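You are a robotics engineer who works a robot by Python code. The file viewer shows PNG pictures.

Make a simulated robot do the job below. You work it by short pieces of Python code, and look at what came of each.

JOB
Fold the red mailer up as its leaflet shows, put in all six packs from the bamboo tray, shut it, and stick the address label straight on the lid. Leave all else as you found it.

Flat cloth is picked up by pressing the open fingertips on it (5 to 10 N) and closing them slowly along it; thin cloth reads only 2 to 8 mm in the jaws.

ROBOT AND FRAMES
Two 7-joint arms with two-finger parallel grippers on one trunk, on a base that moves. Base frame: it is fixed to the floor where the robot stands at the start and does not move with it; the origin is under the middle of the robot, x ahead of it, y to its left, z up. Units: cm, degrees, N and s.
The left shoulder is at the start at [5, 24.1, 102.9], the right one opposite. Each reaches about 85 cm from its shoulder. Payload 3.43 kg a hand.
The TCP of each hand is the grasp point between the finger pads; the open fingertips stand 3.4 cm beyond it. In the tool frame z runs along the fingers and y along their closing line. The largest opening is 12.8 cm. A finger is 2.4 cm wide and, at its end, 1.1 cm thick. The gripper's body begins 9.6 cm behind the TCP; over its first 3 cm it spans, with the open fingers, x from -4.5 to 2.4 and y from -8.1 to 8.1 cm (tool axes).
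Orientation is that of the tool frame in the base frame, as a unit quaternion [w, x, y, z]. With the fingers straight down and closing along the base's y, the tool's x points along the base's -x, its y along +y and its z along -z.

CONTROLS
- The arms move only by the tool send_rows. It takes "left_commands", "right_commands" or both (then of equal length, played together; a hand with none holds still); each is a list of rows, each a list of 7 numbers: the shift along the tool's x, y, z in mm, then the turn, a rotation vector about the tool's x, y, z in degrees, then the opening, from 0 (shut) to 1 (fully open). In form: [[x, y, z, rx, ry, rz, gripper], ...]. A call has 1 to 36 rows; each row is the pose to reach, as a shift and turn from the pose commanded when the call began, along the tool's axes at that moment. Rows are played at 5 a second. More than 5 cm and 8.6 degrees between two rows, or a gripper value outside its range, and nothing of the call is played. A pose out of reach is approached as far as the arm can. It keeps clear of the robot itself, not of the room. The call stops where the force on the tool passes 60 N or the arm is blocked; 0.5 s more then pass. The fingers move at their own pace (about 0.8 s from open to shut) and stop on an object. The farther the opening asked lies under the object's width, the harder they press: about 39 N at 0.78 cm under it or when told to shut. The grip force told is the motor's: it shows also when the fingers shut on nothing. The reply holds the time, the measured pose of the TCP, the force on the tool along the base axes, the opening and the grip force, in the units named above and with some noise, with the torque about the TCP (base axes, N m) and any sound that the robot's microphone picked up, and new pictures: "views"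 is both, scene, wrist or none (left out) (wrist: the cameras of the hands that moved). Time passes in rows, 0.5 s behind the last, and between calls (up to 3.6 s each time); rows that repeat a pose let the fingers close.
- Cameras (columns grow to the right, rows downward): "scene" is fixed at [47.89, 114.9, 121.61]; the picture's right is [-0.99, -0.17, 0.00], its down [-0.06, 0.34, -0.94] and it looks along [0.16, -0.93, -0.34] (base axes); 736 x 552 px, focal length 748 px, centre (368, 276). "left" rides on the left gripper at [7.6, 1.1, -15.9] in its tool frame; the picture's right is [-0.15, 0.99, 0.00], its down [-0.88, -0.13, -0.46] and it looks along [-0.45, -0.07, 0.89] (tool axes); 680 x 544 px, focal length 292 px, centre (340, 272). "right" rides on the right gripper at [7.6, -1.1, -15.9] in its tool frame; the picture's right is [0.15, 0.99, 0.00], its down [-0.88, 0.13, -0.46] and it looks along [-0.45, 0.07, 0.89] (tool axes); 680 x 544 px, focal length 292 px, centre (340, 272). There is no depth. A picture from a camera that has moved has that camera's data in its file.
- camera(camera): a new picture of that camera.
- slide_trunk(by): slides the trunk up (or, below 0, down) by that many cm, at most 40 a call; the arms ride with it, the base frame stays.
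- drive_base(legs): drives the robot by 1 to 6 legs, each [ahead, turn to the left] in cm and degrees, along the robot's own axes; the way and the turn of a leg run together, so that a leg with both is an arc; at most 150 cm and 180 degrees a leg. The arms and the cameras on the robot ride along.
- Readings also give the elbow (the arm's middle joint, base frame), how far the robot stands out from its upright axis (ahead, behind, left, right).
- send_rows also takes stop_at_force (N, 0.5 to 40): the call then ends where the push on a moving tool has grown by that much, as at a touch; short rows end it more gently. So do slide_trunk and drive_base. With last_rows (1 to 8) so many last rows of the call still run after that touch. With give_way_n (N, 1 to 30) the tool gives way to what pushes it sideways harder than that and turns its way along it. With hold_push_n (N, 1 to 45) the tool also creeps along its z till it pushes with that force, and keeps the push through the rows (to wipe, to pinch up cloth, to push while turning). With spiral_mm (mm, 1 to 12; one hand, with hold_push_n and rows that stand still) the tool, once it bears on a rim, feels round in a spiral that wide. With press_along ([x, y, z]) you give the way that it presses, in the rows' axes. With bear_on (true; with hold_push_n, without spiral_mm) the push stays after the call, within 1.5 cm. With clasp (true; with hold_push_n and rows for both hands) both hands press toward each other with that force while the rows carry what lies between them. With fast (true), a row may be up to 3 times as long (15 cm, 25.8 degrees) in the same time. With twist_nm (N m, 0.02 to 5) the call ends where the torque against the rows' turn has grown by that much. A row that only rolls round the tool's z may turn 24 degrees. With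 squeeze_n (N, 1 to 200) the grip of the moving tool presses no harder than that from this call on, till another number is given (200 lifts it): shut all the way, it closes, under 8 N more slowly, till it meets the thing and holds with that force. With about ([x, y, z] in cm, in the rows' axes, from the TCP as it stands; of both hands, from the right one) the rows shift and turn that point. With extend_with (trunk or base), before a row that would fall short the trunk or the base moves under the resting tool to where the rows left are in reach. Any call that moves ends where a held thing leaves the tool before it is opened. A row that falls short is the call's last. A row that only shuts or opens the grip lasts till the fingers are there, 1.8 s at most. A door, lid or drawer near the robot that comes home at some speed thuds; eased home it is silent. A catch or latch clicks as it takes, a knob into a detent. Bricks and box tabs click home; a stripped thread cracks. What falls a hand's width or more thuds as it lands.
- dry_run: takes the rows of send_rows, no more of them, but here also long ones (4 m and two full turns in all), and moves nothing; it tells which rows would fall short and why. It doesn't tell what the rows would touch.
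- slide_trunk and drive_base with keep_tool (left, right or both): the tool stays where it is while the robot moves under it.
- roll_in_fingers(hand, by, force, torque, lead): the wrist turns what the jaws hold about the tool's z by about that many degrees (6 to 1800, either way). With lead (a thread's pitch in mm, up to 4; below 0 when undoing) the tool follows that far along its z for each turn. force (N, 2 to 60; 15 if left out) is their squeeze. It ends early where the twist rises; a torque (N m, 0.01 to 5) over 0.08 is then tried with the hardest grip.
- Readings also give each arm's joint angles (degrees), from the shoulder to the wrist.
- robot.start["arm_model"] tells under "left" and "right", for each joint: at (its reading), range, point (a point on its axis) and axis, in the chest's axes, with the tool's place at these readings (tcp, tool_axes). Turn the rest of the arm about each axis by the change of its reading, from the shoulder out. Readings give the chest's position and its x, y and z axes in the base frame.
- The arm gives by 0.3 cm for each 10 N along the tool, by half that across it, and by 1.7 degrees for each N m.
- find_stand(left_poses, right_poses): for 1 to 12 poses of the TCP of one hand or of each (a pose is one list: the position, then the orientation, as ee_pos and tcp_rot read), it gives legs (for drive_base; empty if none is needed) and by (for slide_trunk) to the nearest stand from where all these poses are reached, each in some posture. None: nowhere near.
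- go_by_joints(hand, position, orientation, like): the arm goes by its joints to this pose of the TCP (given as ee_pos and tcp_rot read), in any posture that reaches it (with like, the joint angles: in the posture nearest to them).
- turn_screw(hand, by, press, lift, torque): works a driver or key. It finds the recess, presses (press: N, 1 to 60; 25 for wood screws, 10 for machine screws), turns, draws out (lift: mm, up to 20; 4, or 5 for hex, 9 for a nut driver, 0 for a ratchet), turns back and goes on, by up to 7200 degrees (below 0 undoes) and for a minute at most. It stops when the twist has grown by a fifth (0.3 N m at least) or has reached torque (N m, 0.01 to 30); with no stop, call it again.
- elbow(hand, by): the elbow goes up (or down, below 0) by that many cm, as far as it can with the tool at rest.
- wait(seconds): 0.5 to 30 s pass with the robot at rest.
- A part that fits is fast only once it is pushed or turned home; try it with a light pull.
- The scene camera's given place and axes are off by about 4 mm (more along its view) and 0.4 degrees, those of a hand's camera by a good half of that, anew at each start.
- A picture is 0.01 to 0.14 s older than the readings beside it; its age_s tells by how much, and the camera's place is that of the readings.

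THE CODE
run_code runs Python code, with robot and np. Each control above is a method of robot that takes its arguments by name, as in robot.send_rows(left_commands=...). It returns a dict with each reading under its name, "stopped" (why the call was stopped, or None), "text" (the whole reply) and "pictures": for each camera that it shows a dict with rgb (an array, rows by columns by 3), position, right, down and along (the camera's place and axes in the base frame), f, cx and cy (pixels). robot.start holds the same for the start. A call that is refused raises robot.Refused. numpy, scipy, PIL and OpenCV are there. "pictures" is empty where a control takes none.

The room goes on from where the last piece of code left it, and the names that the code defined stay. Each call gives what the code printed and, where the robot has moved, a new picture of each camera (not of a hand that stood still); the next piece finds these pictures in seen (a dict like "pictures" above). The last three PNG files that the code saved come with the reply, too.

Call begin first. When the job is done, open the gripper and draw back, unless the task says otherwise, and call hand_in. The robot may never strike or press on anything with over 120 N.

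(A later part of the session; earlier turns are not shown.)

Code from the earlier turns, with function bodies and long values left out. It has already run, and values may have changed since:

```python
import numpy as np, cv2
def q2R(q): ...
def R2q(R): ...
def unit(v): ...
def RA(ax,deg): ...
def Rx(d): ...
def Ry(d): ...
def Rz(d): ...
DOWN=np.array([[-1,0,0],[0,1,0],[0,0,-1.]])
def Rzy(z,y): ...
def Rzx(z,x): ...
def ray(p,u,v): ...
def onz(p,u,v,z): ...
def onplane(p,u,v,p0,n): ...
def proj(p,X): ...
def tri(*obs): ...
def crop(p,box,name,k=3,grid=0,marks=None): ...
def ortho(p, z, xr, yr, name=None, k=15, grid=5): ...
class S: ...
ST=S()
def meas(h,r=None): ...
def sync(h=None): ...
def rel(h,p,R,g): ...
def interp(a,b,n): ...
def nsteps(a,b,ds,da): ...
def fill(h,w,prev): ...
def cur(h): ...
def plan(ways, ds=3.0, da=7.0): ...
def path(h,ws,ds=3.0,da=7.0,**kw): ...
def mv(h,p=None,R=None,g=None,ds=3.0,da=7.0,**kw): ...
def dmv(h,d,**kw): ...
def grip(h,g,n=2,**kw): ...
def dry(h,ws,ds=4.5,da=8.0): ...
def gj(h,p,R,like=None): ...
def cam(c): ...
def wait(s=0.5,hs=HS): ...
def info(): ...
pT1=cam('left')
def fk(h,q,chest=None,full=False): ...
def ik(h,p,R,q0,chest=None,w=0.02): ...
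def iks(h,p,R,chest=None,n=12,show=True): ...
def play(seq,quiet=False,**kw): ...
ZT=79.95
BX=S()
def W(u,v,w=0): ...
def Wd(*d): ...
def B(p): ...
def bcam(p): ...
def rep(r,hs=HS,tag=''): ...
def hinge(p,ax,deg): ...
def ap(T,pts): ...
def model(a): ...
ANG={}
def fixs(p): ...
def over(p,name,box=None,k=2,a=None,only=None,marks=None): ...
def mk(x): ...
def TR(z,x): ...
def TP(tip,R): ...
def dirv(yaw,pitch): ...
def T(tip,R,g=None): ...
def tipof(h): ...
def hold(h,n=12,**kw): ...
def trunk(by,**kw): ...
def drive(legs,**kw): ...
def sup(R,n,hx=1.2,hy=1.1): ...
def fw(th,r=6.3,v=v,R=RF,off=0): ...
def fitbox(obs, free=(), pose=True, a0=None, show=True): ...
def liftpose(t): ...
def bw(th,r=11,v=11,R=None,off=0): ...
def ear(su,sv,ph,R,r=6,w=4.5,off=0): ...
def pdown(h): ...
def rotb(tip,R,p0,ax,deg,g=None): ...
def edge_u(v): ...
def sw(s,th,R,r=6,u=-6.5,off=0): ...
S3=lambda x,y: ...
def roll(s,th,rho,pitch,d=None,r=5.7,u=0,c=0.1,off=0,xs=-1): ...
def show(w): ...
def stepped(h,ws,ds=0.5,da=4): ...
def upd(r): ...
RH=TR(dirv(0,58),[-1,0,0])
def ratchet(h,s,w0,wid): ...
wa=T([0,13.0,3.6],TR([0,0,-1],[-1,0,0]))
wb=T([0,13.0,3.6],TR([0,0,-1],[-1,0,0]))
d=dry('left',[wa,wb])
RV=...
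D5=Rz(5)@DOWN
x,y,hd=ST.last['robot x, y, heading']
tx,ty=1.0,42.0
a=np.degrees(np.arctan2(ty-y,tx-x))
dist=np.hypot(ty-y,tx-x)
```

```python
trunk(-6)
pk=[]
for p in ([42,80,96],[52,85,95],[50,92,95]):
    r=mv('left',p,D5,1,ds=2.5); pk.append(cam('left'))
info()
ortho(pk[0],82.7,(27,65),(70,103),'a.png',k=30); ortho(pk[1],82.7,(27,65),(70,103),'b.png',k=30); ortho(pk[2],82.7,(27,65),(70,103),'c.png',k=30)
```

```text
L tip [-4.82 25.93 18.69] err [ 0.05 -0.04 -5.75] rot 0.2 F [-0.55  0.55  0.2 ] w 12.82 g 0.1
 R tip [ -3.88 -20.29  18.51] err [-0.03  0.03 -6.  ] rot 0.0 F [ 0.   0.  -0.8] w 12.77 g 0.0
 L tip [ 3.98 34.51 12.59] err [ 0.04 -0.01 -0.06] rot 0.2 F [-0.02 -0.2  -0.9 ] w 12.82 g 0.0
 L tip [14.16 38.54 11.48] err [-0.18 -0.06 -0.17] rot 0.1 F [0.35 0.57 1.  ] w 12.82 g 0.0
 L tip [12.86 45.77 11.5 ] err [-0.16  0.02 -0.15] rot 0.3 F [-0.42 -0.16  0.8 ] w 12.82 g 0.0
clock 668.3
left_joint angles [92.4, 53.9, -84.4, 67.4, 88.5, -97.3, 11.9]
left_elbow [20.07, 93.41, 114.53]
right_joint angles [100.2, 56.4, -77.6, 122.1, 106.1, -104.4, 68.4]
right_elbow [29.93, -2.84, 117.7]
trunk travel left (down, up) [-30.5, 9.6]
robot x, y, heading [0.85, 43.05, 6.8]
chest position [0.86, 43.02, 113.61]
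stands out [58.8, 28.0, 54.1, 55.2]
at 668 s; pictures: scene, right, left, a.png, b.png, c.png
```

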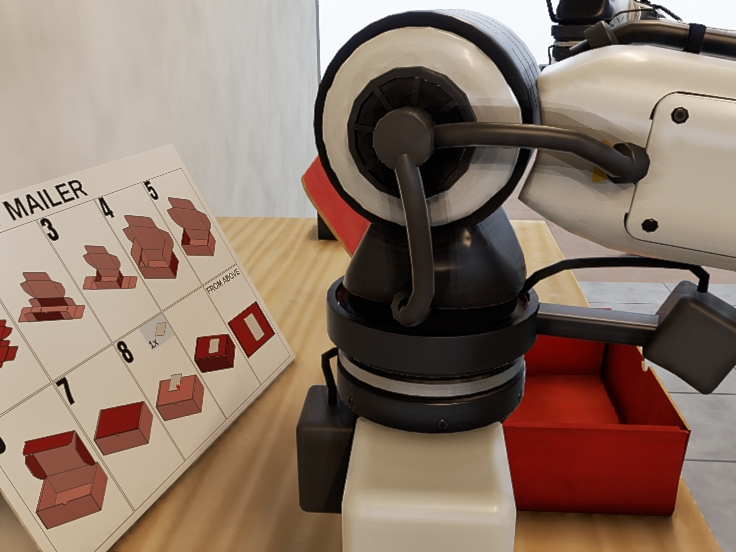

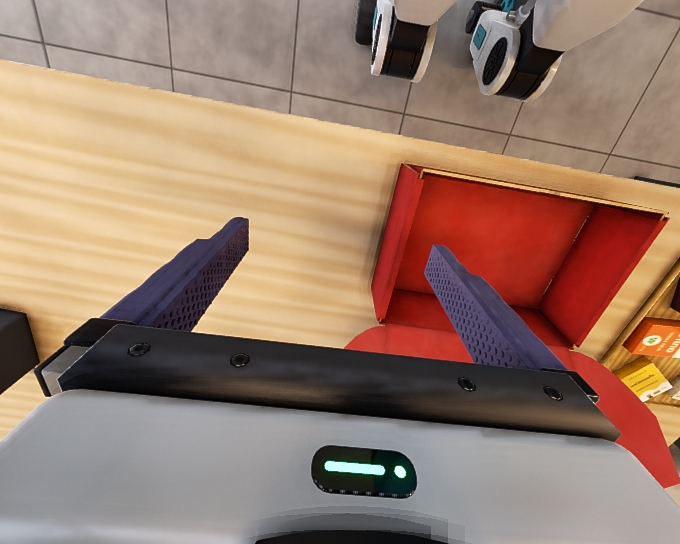

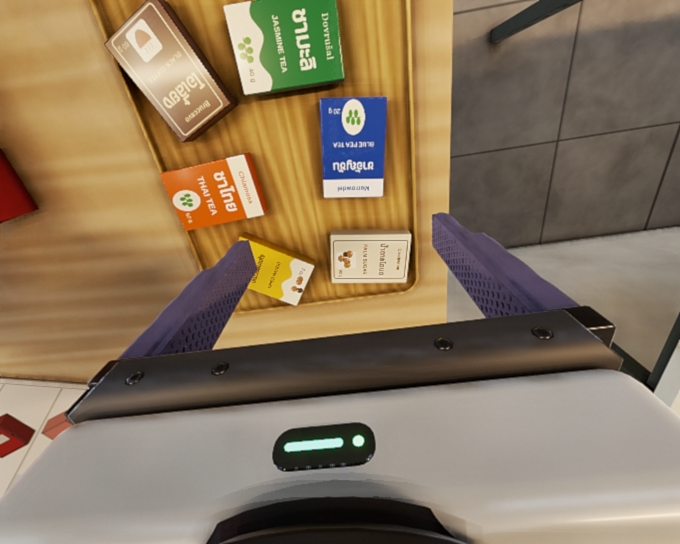

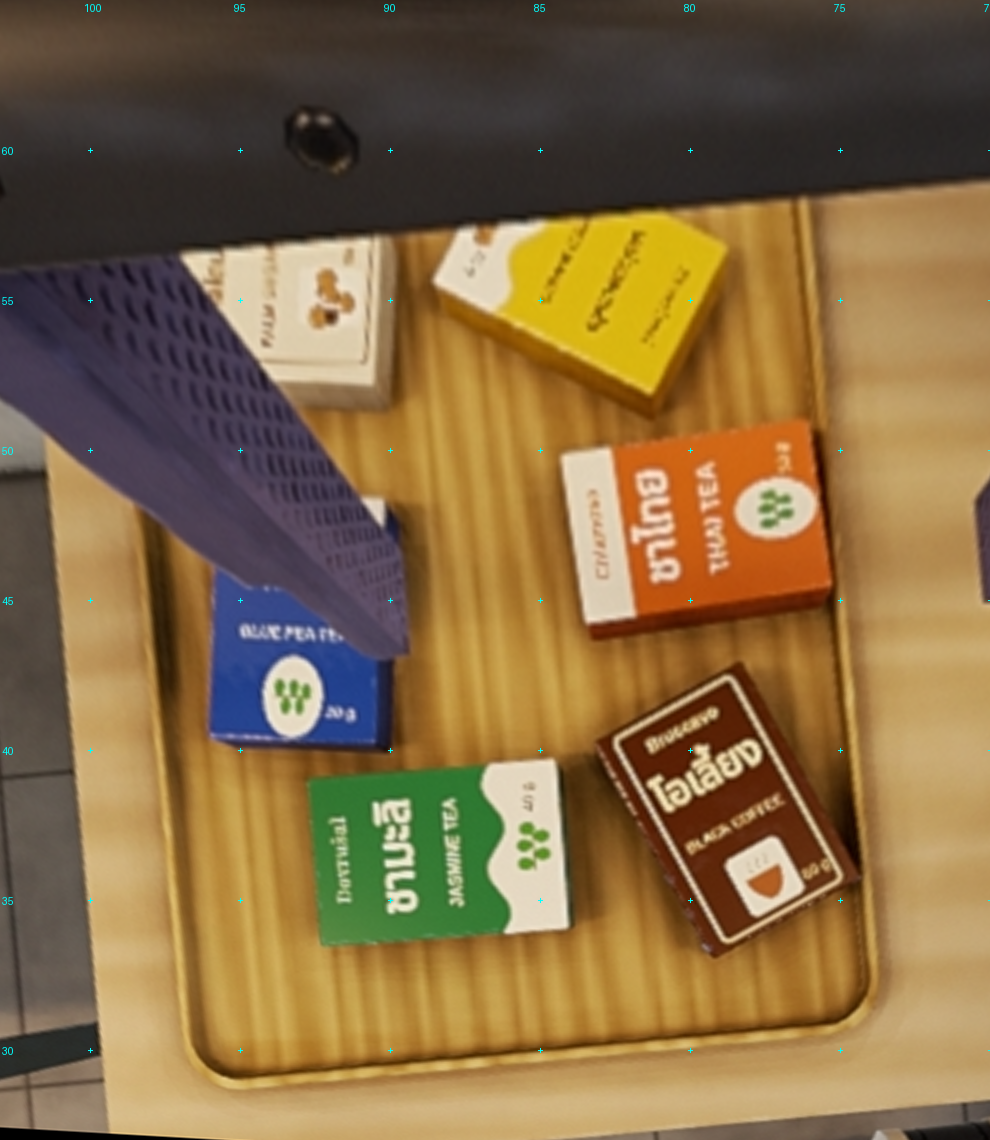

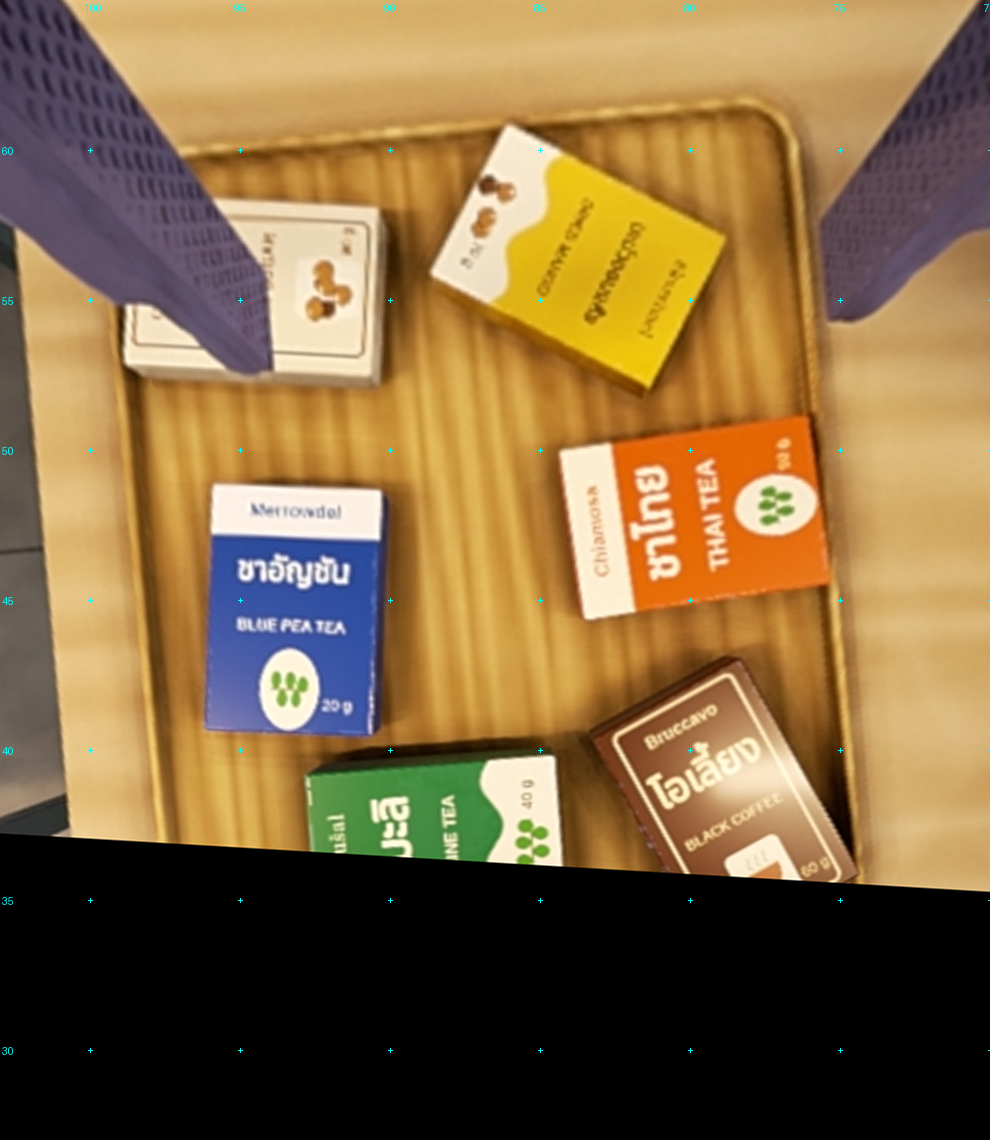

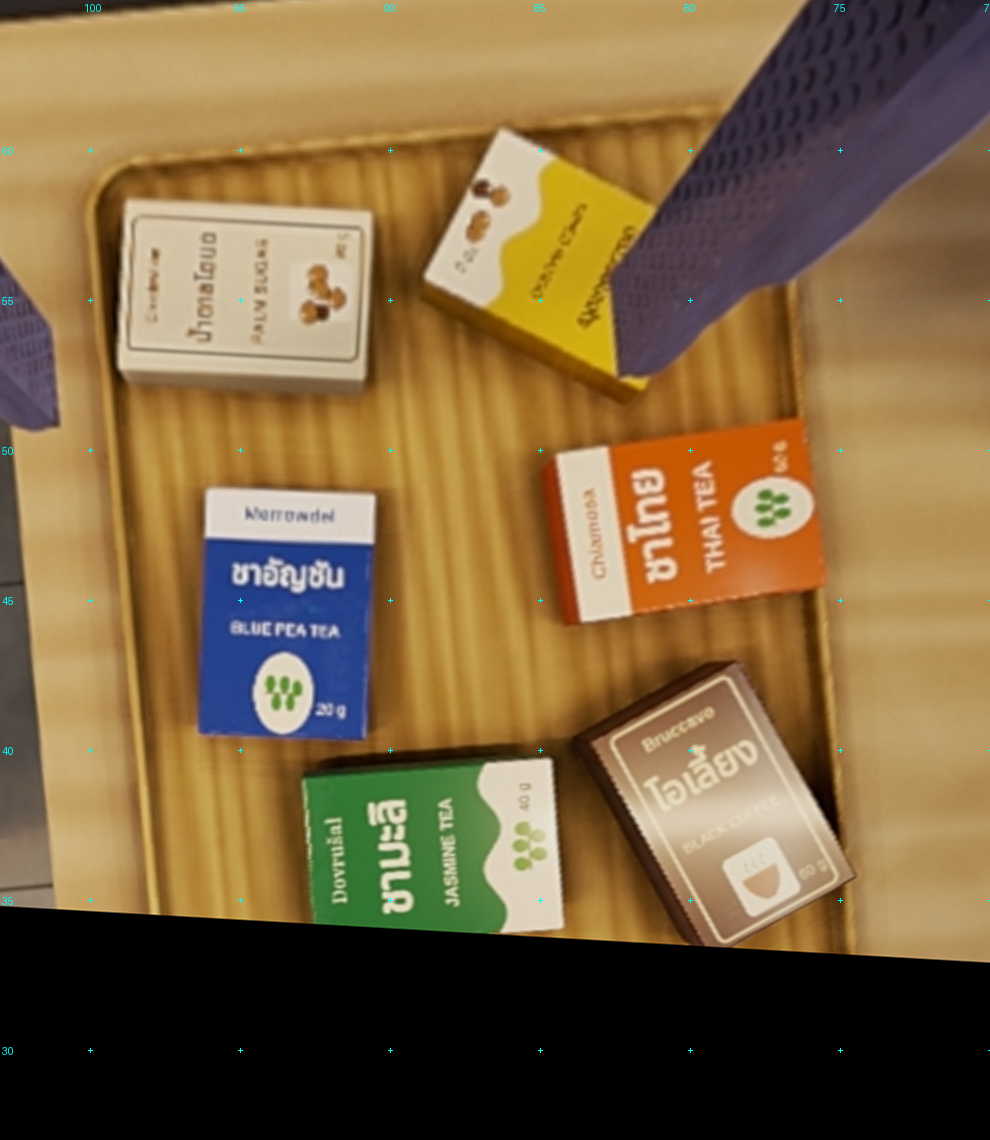

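```python
PK={'yellow':(56.45,83.75,-28),'beige':(55.35,94.75,-3),'brown':(38.0,78.75,119),'orange':(47.75,79.85,8.3),'green':(36.6,88.45,4.6),'blue':(44.6,93.3,88)}
SL={'yellow':(-6.4,0),'beige':(0,0),'brown':(6.4,0),'orange':(-6.4,1),'green':(0,1),'blue':(6.4,1)}
GO=9.8/12.8
def tw(x,y,z,a,g=None): return (np.array([x,y,z+3.4]),Rz(a)@DOWN,g)
def packplan(n):
    x,y,a=PK[n]; v,l=SL[n]; RP=Rz(BX.yaw+90)@DOWN
    pre=[tw(x,y,92.5,a,GO),tw(x,y,84.5,a,GO)]; dn=[tw(x,y,81.45,a,GO)]
    mid=W(0.5,28,13.5)
    go=[tw(x,y,90,a),tw(mid[0],mid[1],mid[2],BX.yaw+90),T([0.7,v,13],RP),T([0.7,v,3.0+2.3*l],RP)]
    put=[T([0.7,v,0.8+2.3*l],RP)]
    back=[T([0.7,v,13],RP),tw(mid[0],mid[1],mid[2],BX.yaw+90)]
    return pre,dn,go,put,back
for n in PK:
    print(n,end=' '); dry('left',sum(packplan(n),[]))
```

```text
yellow every row is in reach
beige every row is in reach
brown every row is in reach
orange every row is in reach
green every row is in reach
blue every row is in reach
at 668 s; pictures: scene
```

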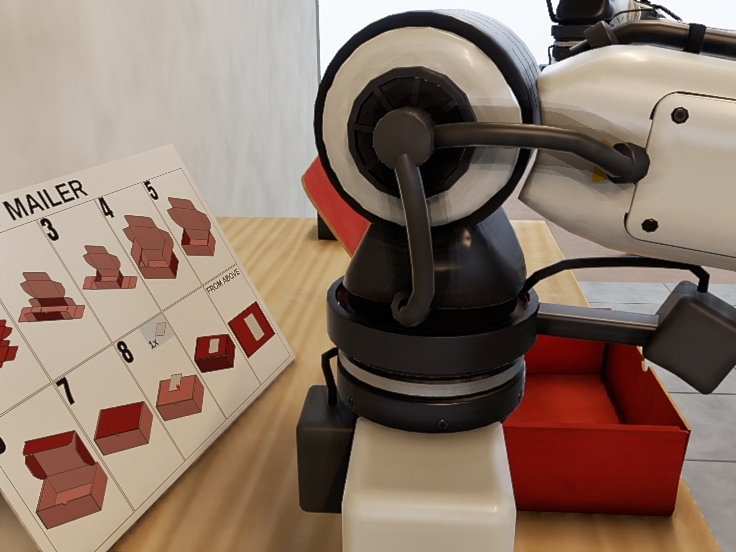

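```python
path('right',[T([-4,-36,18],TR([0,0,-1],[-1,0,0]))])
def pick(n):
    pre,dn,go,put,back=packplan(n)
    r=path('left',pre,ds=3,squeeze_n=200)
    if r['bad']: return False
    ortho(cam('left'),82.6,(PK[n][0]-8,PK[n][0]+8),(PK[n][1]-8,PK[n][1]+8),'a.png',k=40,grid=2)
    r=path('left',dn,ds=0.6,stop_at_force=4)
    if r['bad']: return False
    r=grip('left',0,8,squeeze_n=12)
    if not 7.6<r['left_width']<8.8: return False
    r=path('left',go[:1],ds=1.5); crop(cam('left'),(140,60,540,380),'b.png',2)
    return (not r['bad']) and r['left_width']>7.6
def place(n):
    pre,dn,go,put,back=packplan(n)
    r=path('left',go[1:3],ds=2.5,da=6)
    if r['bad']: return False
    r=path('left',go[3:],ds=1.5,stop_at_force=4)
    if r['bad']: return False
    r=path('left',put,ds=0.25,stop_at_force=2.5)
    if abs(tipof('left')[2]-(1.45+2.3*SL[n][1]))>0.5: print('odd height'); return False
    r=grip('left',9.5/12.8,4,squeeze_n=200)
    r=path('left',back[:1],ds=2); crop(cam('left'),(100,0,580,380),'c.png',2)
    r=path('left',back[1:],ds=3); return True
ok=pick('yellow'); print(ok)
```

```text
R tip [ -3.97 -36.09  17.7 ] err [ 0.02 -0.08 -0.3 ] rot 0.3 F [ 0.28 -0.23 -0.5 ] w 12.77 g 0.0
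 L tip [18.4  36.91  4.42] err [-0.25 -0.05 -0.13] rot 0.2 F [0.17 0.79 0.7 ] w 9.79 g 0.1
 L tip [18.71 36.89  1.4 ] err [ 0.06 -0.04 -0.1 ] rot 0.1 F [-0.54 -0.45 -0.9 ] w 9.79 g 0.1
 L tip [18.6  37.02  1.38] err [-0.07  0.08 -0.12] rot 0.1 F [0.21 0.08 0.  ] w 8.46 g 10.7
 L tip [18.72 36.69  9.95] err [ 0.08 -0.25 -0.1 ] rot 0.2 F [ 0.26 -0.43 -0.6 ] w 8.46 g 10.9
True
at 678 s; pictures: scene, right, left, a.png, b.png
```

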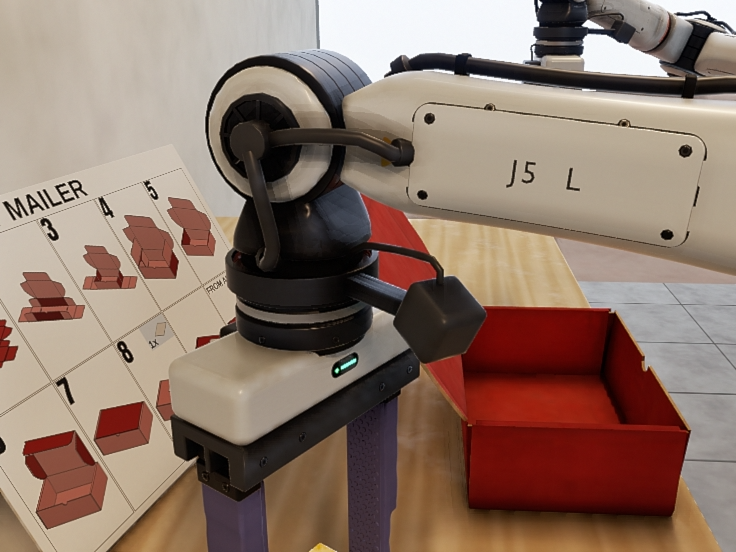

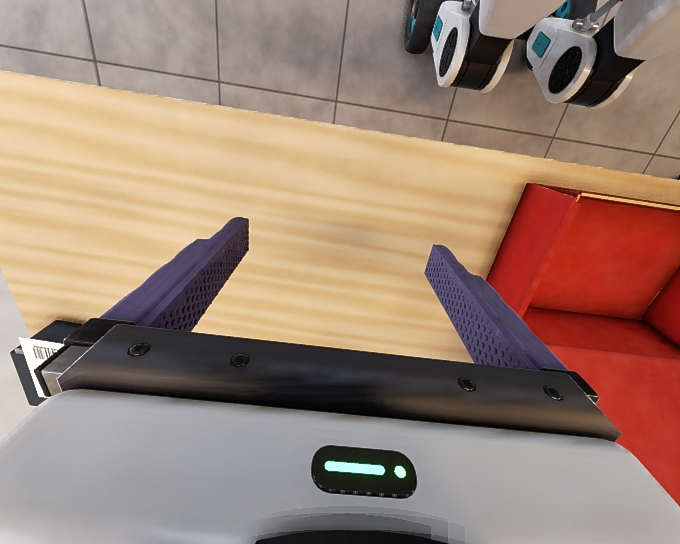

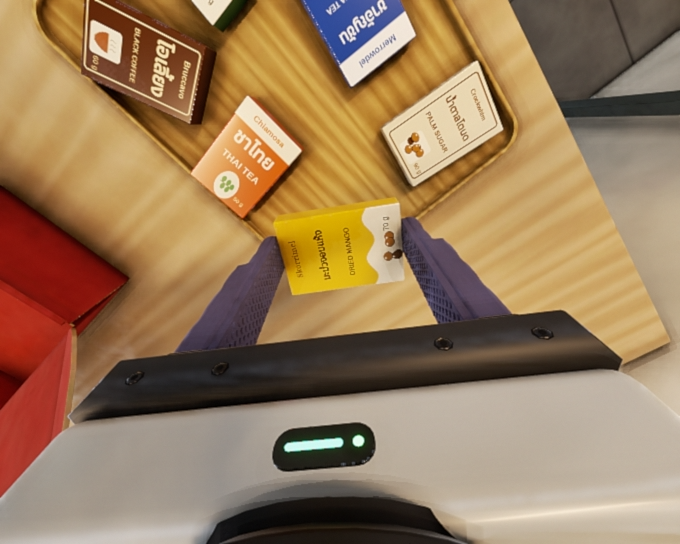

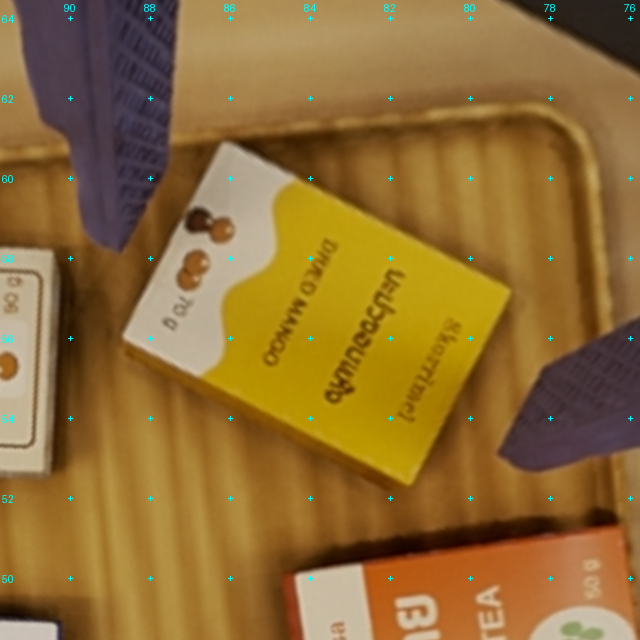

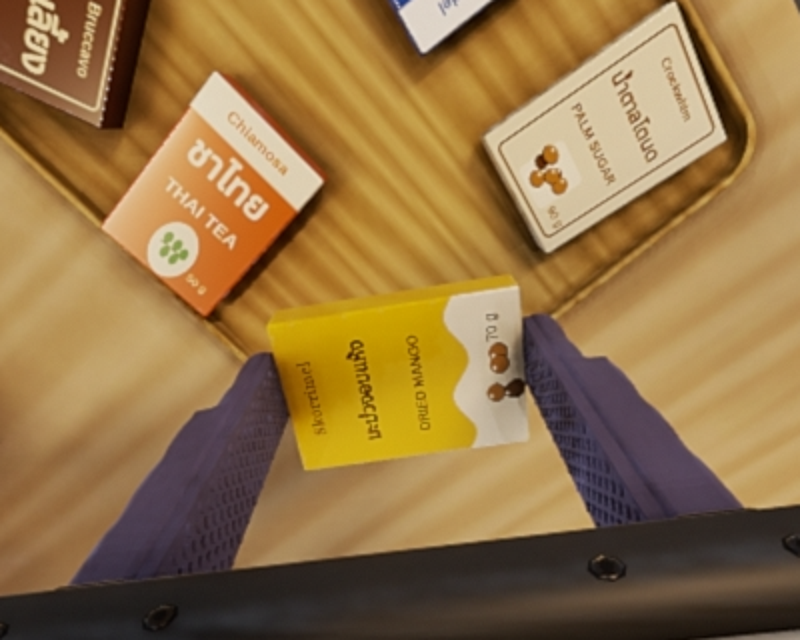

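```python
import inspect
print(PK, SL)
print(tipof('left'), tipof('right'))
```

```text
{'yellow': (56.45, 83.75, -28), 'beige': (55.35, 94.75, -3), 'brown': (38.0, 78.75, 119), 'orange': (47.75, 79.85, 8.3), 'green': (36.6, 88.45, 4.6), 'blue': (44.6, 93.3, 88)} {'yellow': (-6.4, 0), 'beige': (0, 0), 'brown': (6.4, 0), 'orange': (-6.4, 1), 'green': (0, 1), 'blue': (6.4, 1)}
[18.66 36.93 10.05] [ -4. -36.  18.]
at 678 s; pictures: none, as the robot has not moved
```

```python
print(place('yellow'))
```

```text
L tip [ 0.61 -6.22 12.77] err [-0.1   0.16 -0.23] rot 0.3 F [ 0.63  0.24 -1.2 ] w 8.46 g 11.3
 L tip [ 0.56 -6.41  2.73] err [-0.14 -0.03 -0.27] rot 0.2 F [ 0.26 -0.43 -0.3 ] w 8.46 g 10.9
 L tip [ 0.65 -6.47  1.35] err [-0.04 -0.08  0.55] rot 0.1 F [ 0.27 -1.43  0.5 ] w 8.46 g 10.7
   !! stopped in row 8 (left hand): the force on the tool changed by as much as was asked; the commanded pose now lies on the row's line, as far along as the tool got
 L tip [ 0.65 -6.47  1.35] err [0. 0. 0.] rot 0.0 F [ 0.42 -0.84  0.1 ] w 9.47 g 0.2
 L tip [ 0.56 -6.2  13.14] err [-0.15  0.19  0.14] rot 0.2 F [-0.53  0.75  0.1 ] w 9.47 g 0.1
 L tip [ 0.56 28.06 13.66] err [0.05 0.07 0.16] rot 0.2 F [ 0.26 -0.43 -0.1 ] w 9.47 g 0.1
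True
at 698 s; pictures: scene, left, c.png
```

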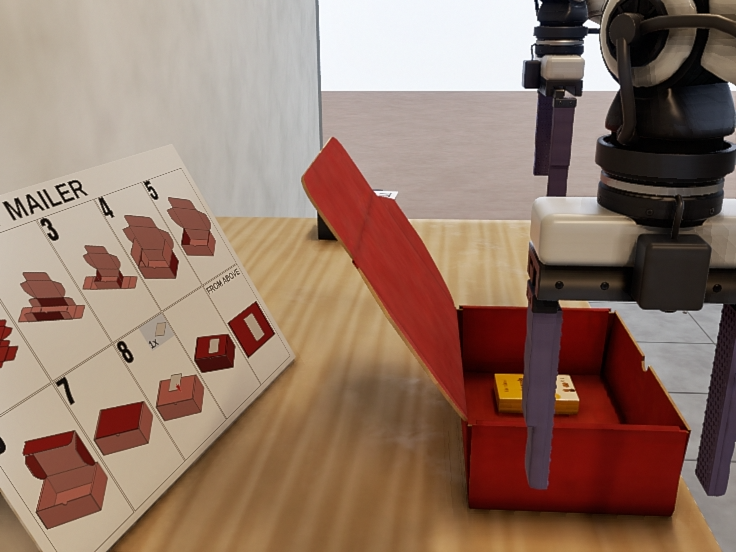

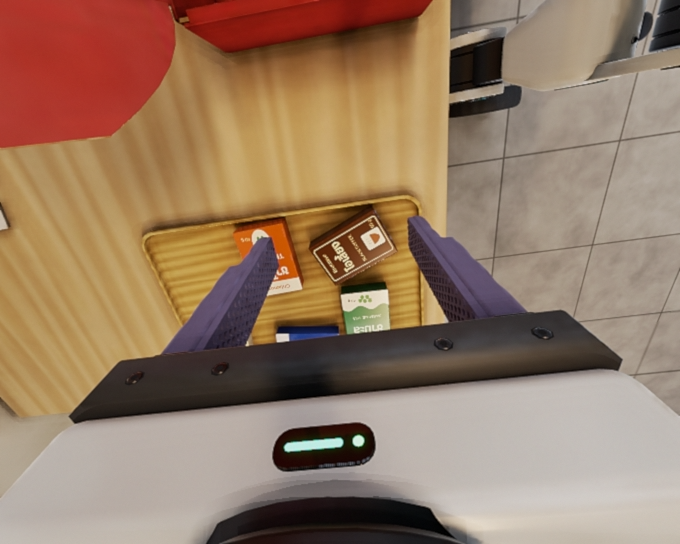

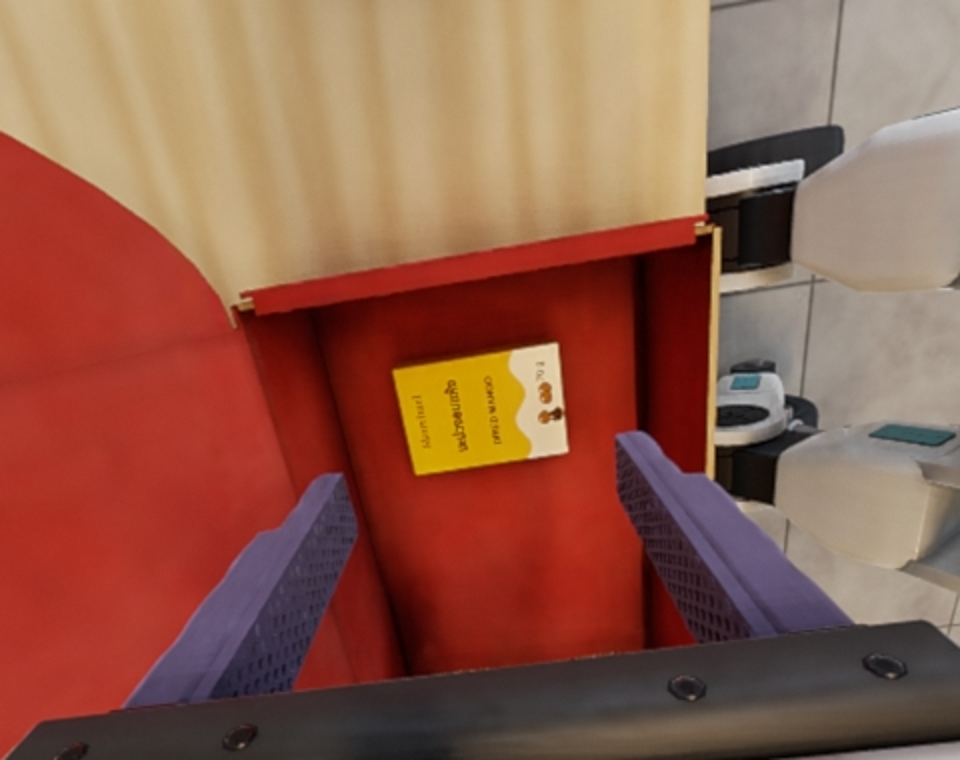

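```python
ok=pick('beige'); print(ok)
if ok: print(place('beige'))
```

```text
L tip [18.58 48.1   4.61] err [0.   0.1  0.06] rot 0.3 F [-0.18  0.22 -0.3 ] w 9.75 g 0.0
 L tip [18.5  48.08  1.46] err [-0.08  0.08 -0.04] rot 0.3 F [-0.82 -0.13  0.5 ] w 9.75 g 0.1
 L tip [18.5  48.07  1.45] err [-0.08  0.07 -0.05] rot 0.3 F [-0.25  0.53  0.1 ] w 8.45 g 11.4
 L tip [18.46 48.16 10.12] err [-0.13  0.15  0.07] rot 0.3 F [ 0.02  0.2  -0.2 ] w 8.45 g 11.4
True
 L tip [ 0.69  0.06 12.94] err [-0.02  0.05 -0.06] rot 0.2 F [-0.2   0.02 -0.6 ] w 8.45 g 11.4
 L tip [ 0.8  -0.03  3.01] err [ 0.09 -0.01  0.01] rot 0.3 F [ 0.04 -0.61 -1.1 ] w 8.45 g 11.1
 L tip [0.74 0.09 1.36] err [0.03 0.1  0.56] rot 0.1 F [-0.25  0.53 -0.3 ] w 8.45 g 11.9
   !! stopped in row 9 (left hand): the force on the tool changed by as much as was asked; the commanded pose now lies on the row's line, as far along as the tool got
 L tip [0.74 0.09 1.37] err [0.   0.   0.01] rot 0.0 F [-0.49  0.15 -0.5 ] w 9.43 g 0.0
 L tip [ 0.73  0.07 13.06] err [0.02 0.08 0.06] rot 0.1 F [ 0.37 -0.34  0.7 ] w 9.43 g 0.2
 L tip [ 0.4  28.14 13.63] err [-0.12  0.14  0.13] rot 0.2 F [ 0.05  0.5  -0.4 ] w 9.43 g 0.0
True
at 726 s; pictures: scene, a.png, b.png, c.png
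```

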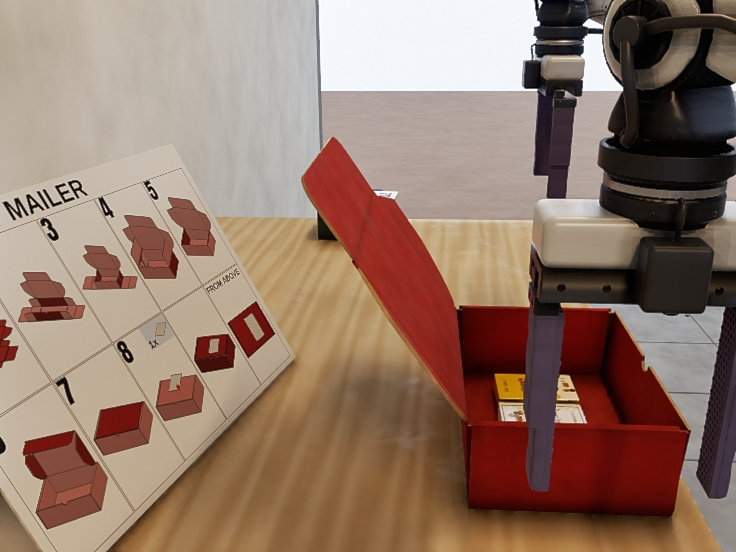

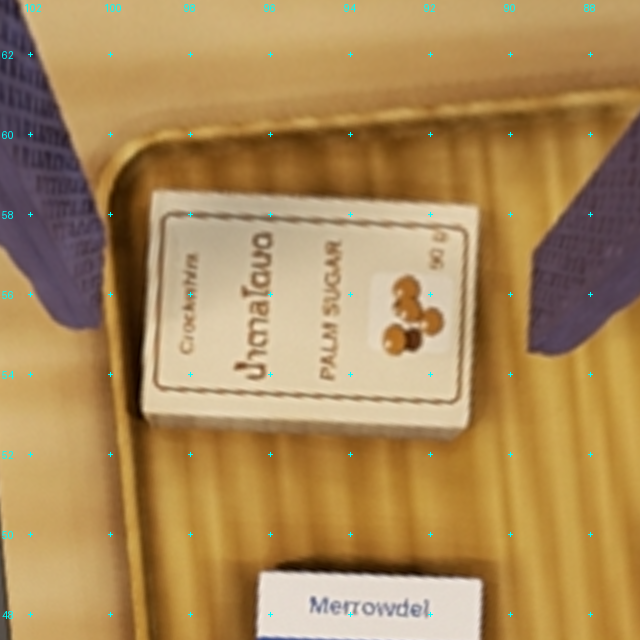

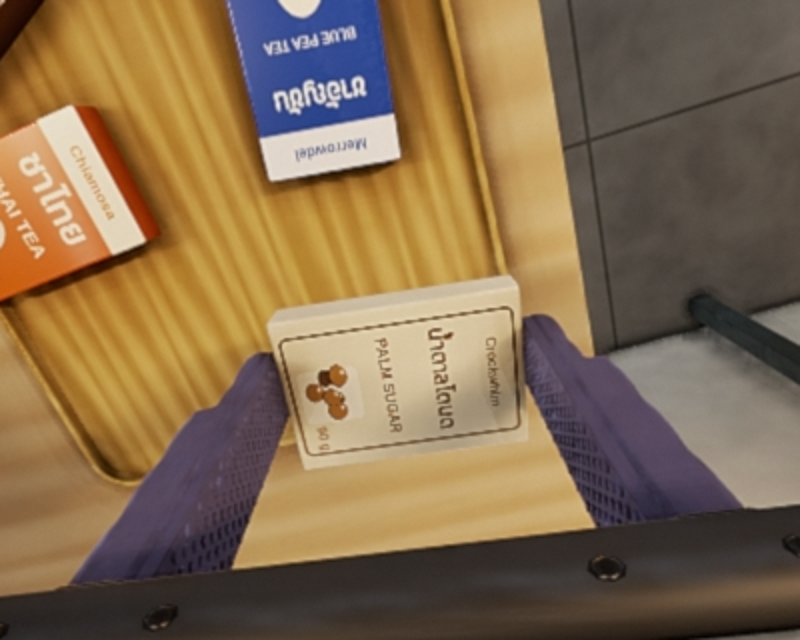

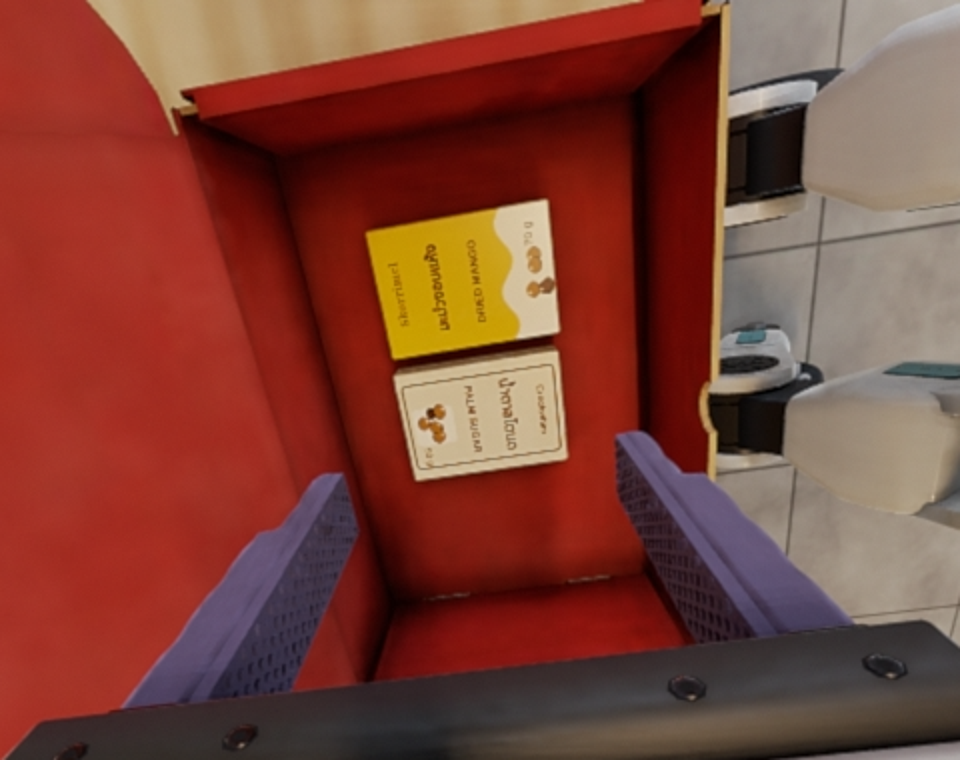

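```python
ok=pick('brown'); print(ok)
if ok: print(place('brown'))
```

```text
L tip [-0.27 33.66  4.6 ] err [-0.1  -0.01  0.05] rot 0.2 F [-0.13 -0.29 -0.1 ] w 9.76 g 0.0
 L tip [-0.11 33.63  1.4 ] err [ 0.06 -0.03 -0.1 ] rot 0.2 F [-0.9   0.08 -0.6 ] w 9.76 g 0.1
 L tip [-0.11 33.63  1.4 ] err [ 0.06 -0.03 -0.1 ] rot 0.2 F [0.62 0.14 0.8 ] w 8.47 g 10.6
 L tip [-0.19 33.8  10.14] err [-0.04  0.14  0.09] rot 0.3 F [-0.59 -0.95 -0.4 ] w 8.47 g 10.8
True
 L tip [ 0.81  6.38 13.19] err [ 0.11 -0.02  0.19] rot 0.6 F [ 0.31  0.07 -0.9 ] w 8.47 g 11.0
 L tip [0.75 6.47 3.19] err [0.04 0.08 0.19] rot 0.2 F [-0.3   0.03 -0.4 ] w 8.47 g 11.1
   !! stopped in row 7 (left hand): the force on the tool changed by as much as was asked; the commanded pose now lies on the row's line, as far along as the tool got
False
at 742 s; pictures: scene, left, a.png, b.png
```

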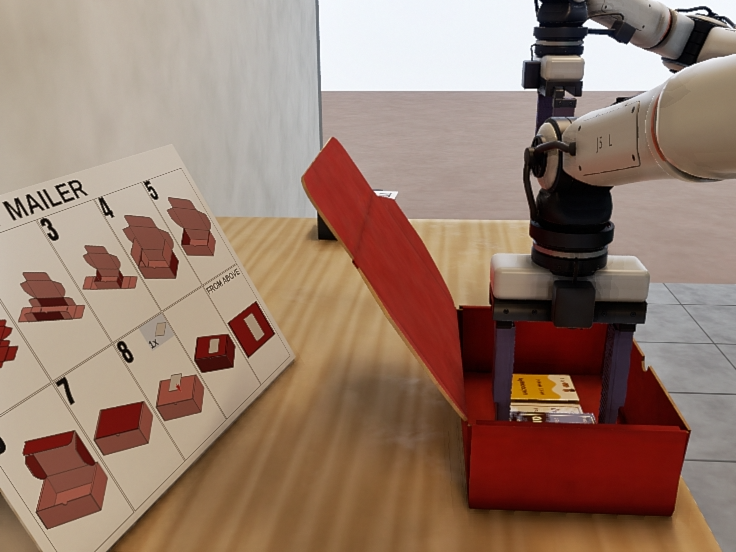

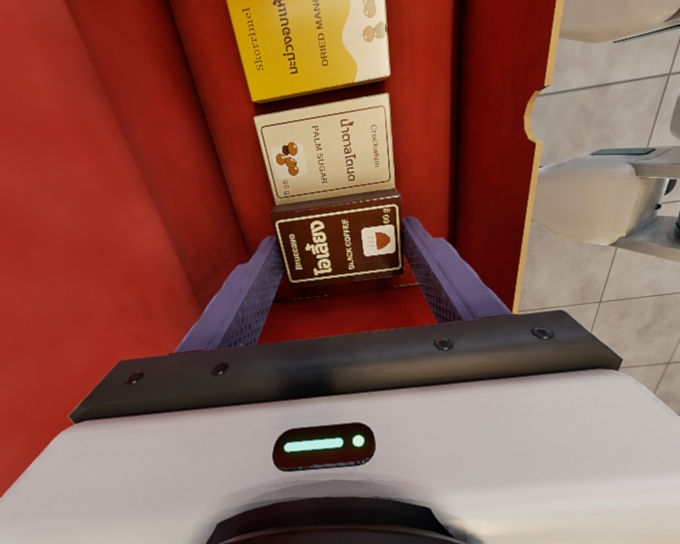

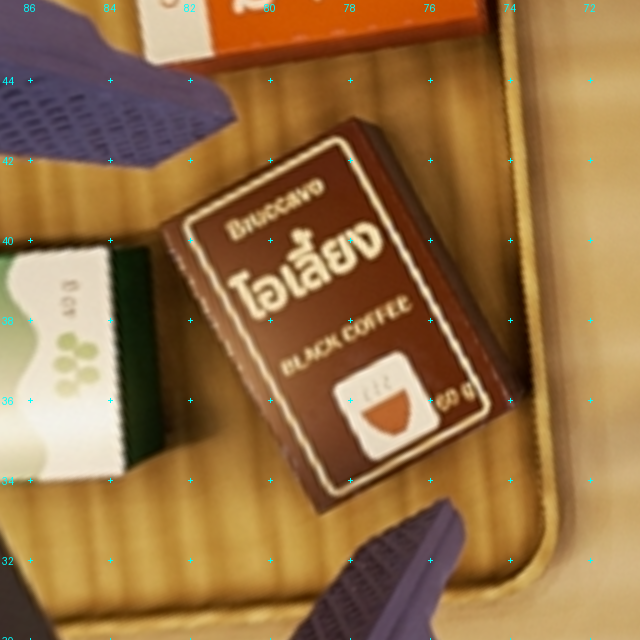

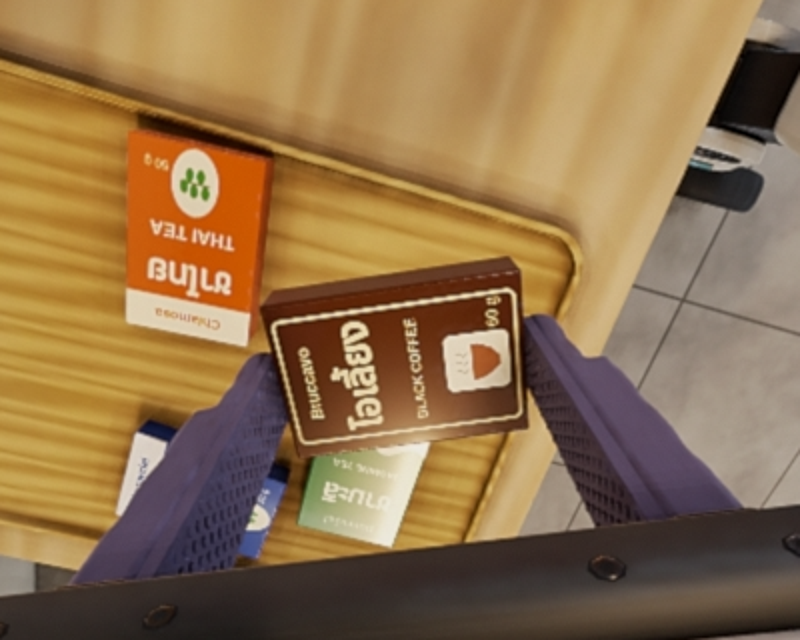

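```python
p=cam('left'); crop(p,(220,60,460,330),'a.png',4)
s=cam('scene'); crop(s,(470,330,660,450),'b.png',5)
print(tipof('left'))
for uv in [(254,116),(388,93),(275,205),(397,186)]:
    print(B(onz(p,uv,ZT+2.6)).round(2))
```

```text
[0.75 6.47 3.19]
Traceback (most recent call last):
  File "code81", line 5, in <module>
    print(B(onz(p,uv,ZT+2.6)).round(2))
            ~~~^^^^^^^^^^^^^
TypeError: onz() missing 1 required positional argument: 'z'
at 742 s; pictures: a.png, b.png
```

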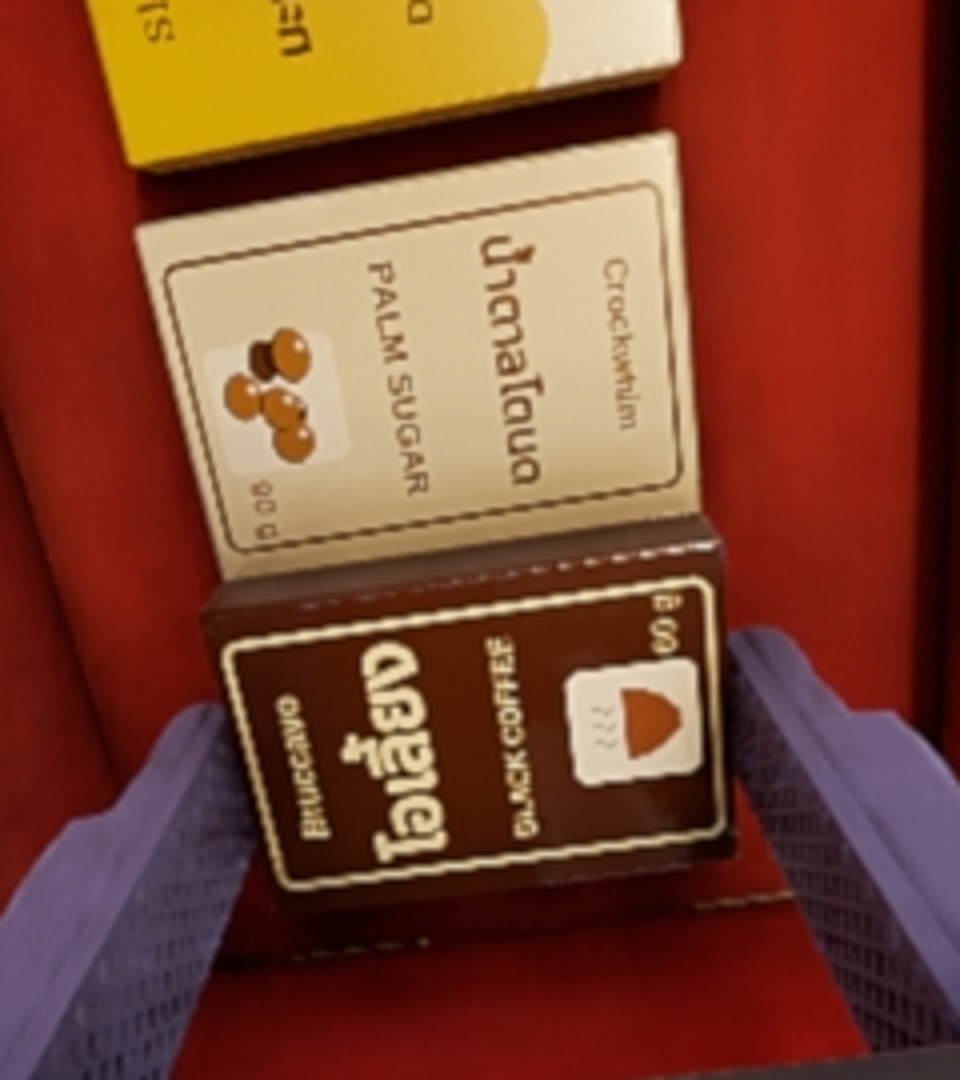

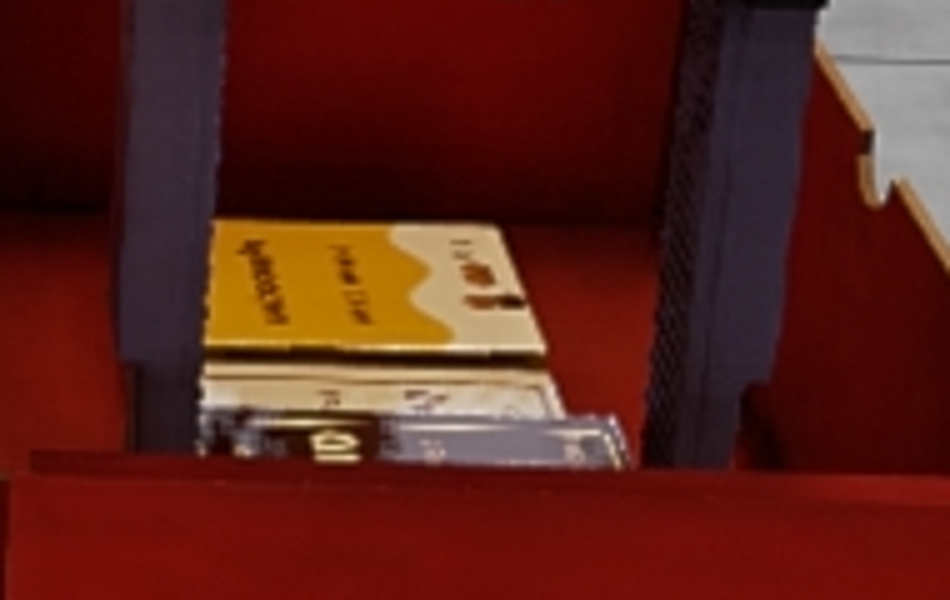

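```python
RP=Rz(BX.yaw+90)@DOWN
sync('left')
r=path('left',[T([0.7,6.5,3.9],RP),T([0.7,7.25,3.9],RP)],ds=0.5)
r=path('left',[T([0.7,7.25,0.8],RP)],ds=0.25,stop_at_force=3)
p=cam('left'); crop(p,(220,60,460,330),'a.png',4)
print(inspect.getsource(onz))
```

```text
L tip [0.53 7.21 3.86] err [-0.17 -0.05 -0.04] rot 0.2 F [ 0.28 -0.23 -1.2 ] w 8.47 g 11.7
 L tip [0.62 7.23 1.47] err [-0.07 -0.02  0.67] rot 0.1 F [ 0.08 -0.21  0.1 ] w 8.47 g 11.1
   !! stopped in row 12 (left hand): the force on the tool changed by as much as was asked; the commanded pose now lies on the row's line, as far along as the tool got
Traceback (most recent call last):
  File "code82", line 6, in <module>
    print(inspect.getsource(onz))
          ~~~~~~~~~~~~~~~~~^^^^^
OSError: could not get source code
at 746 s; pictures: scene, left, a.png
```

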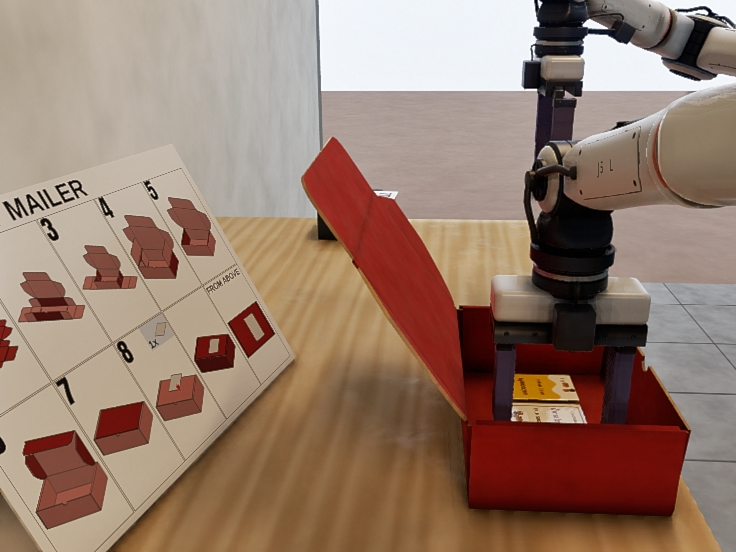

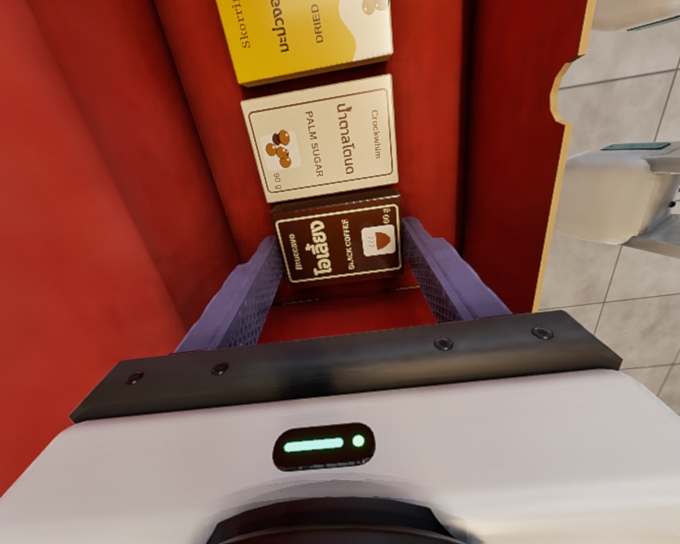

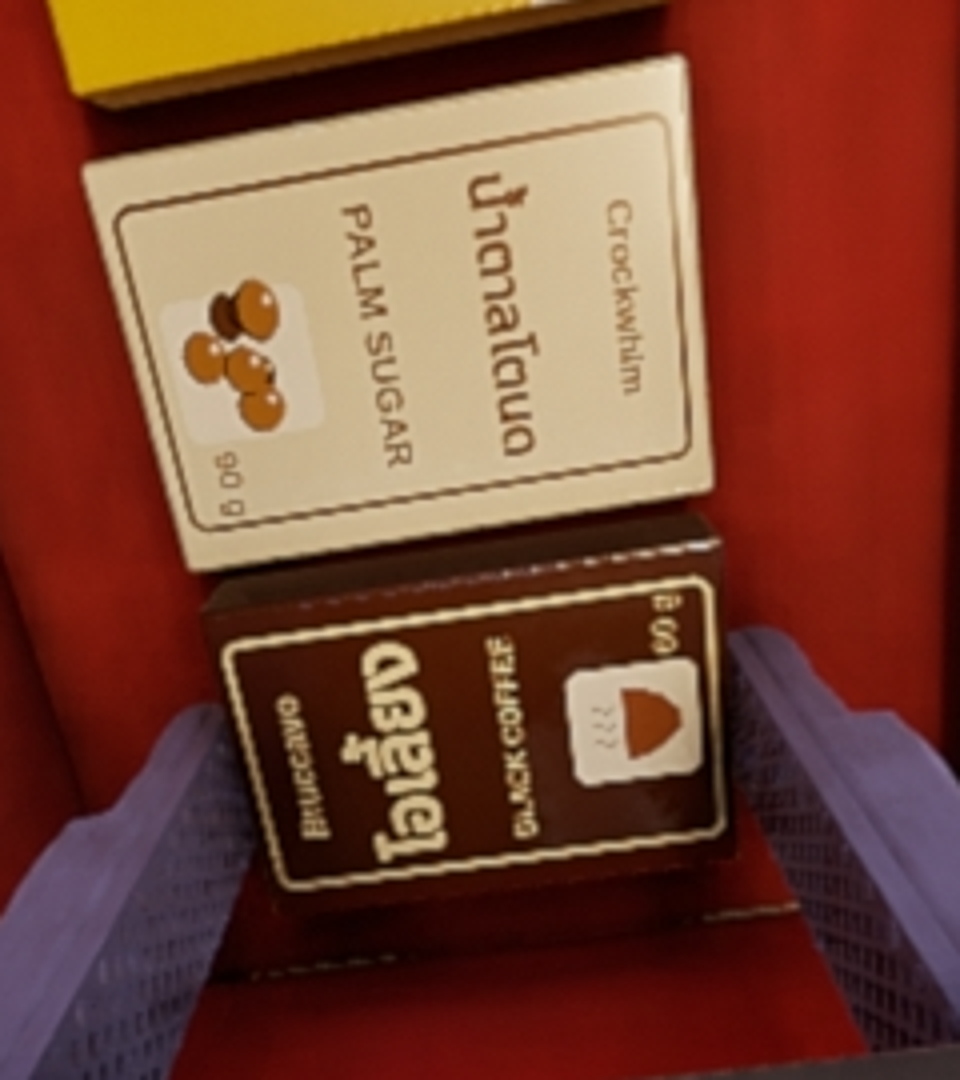

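```python
r=grip('left',9.5/12.8,4,squeeze_n=200)
r=path('left',[T([0.7,7.25,13],RP)],ds=2)
p=cam('left'); crop(p,(100,0,580,380),'c.png',2)
ortho(p,ZT+2.6,(30,53),(30,61),'a.png',k=30,grid=2)
r=path('left',packplan('brown')[4][1:],ds=3)
```

```text
L tip [0.61 7.24 1.47] err [-0.01  0.    0.  ] rot 0.0 F [ 0.16 -0.42  0.1 ] w 9.47 g 0.0
 L tip [ 0.72  7.13 12.92] err [ 0.03 -0.12 -0.08] rot 0.4 F [-0.25 -0.58  0.6 ] w 9.47 g 0.0
 L tip [ 0.61 27.96 13.62] err [ 0.1  -0.03  0.12] rot 0.4 F [-0.67 -0.74  0.4 ] w 9.47 g 0.0
at 750 s; pictures: scene, left, c.png, a.png
```

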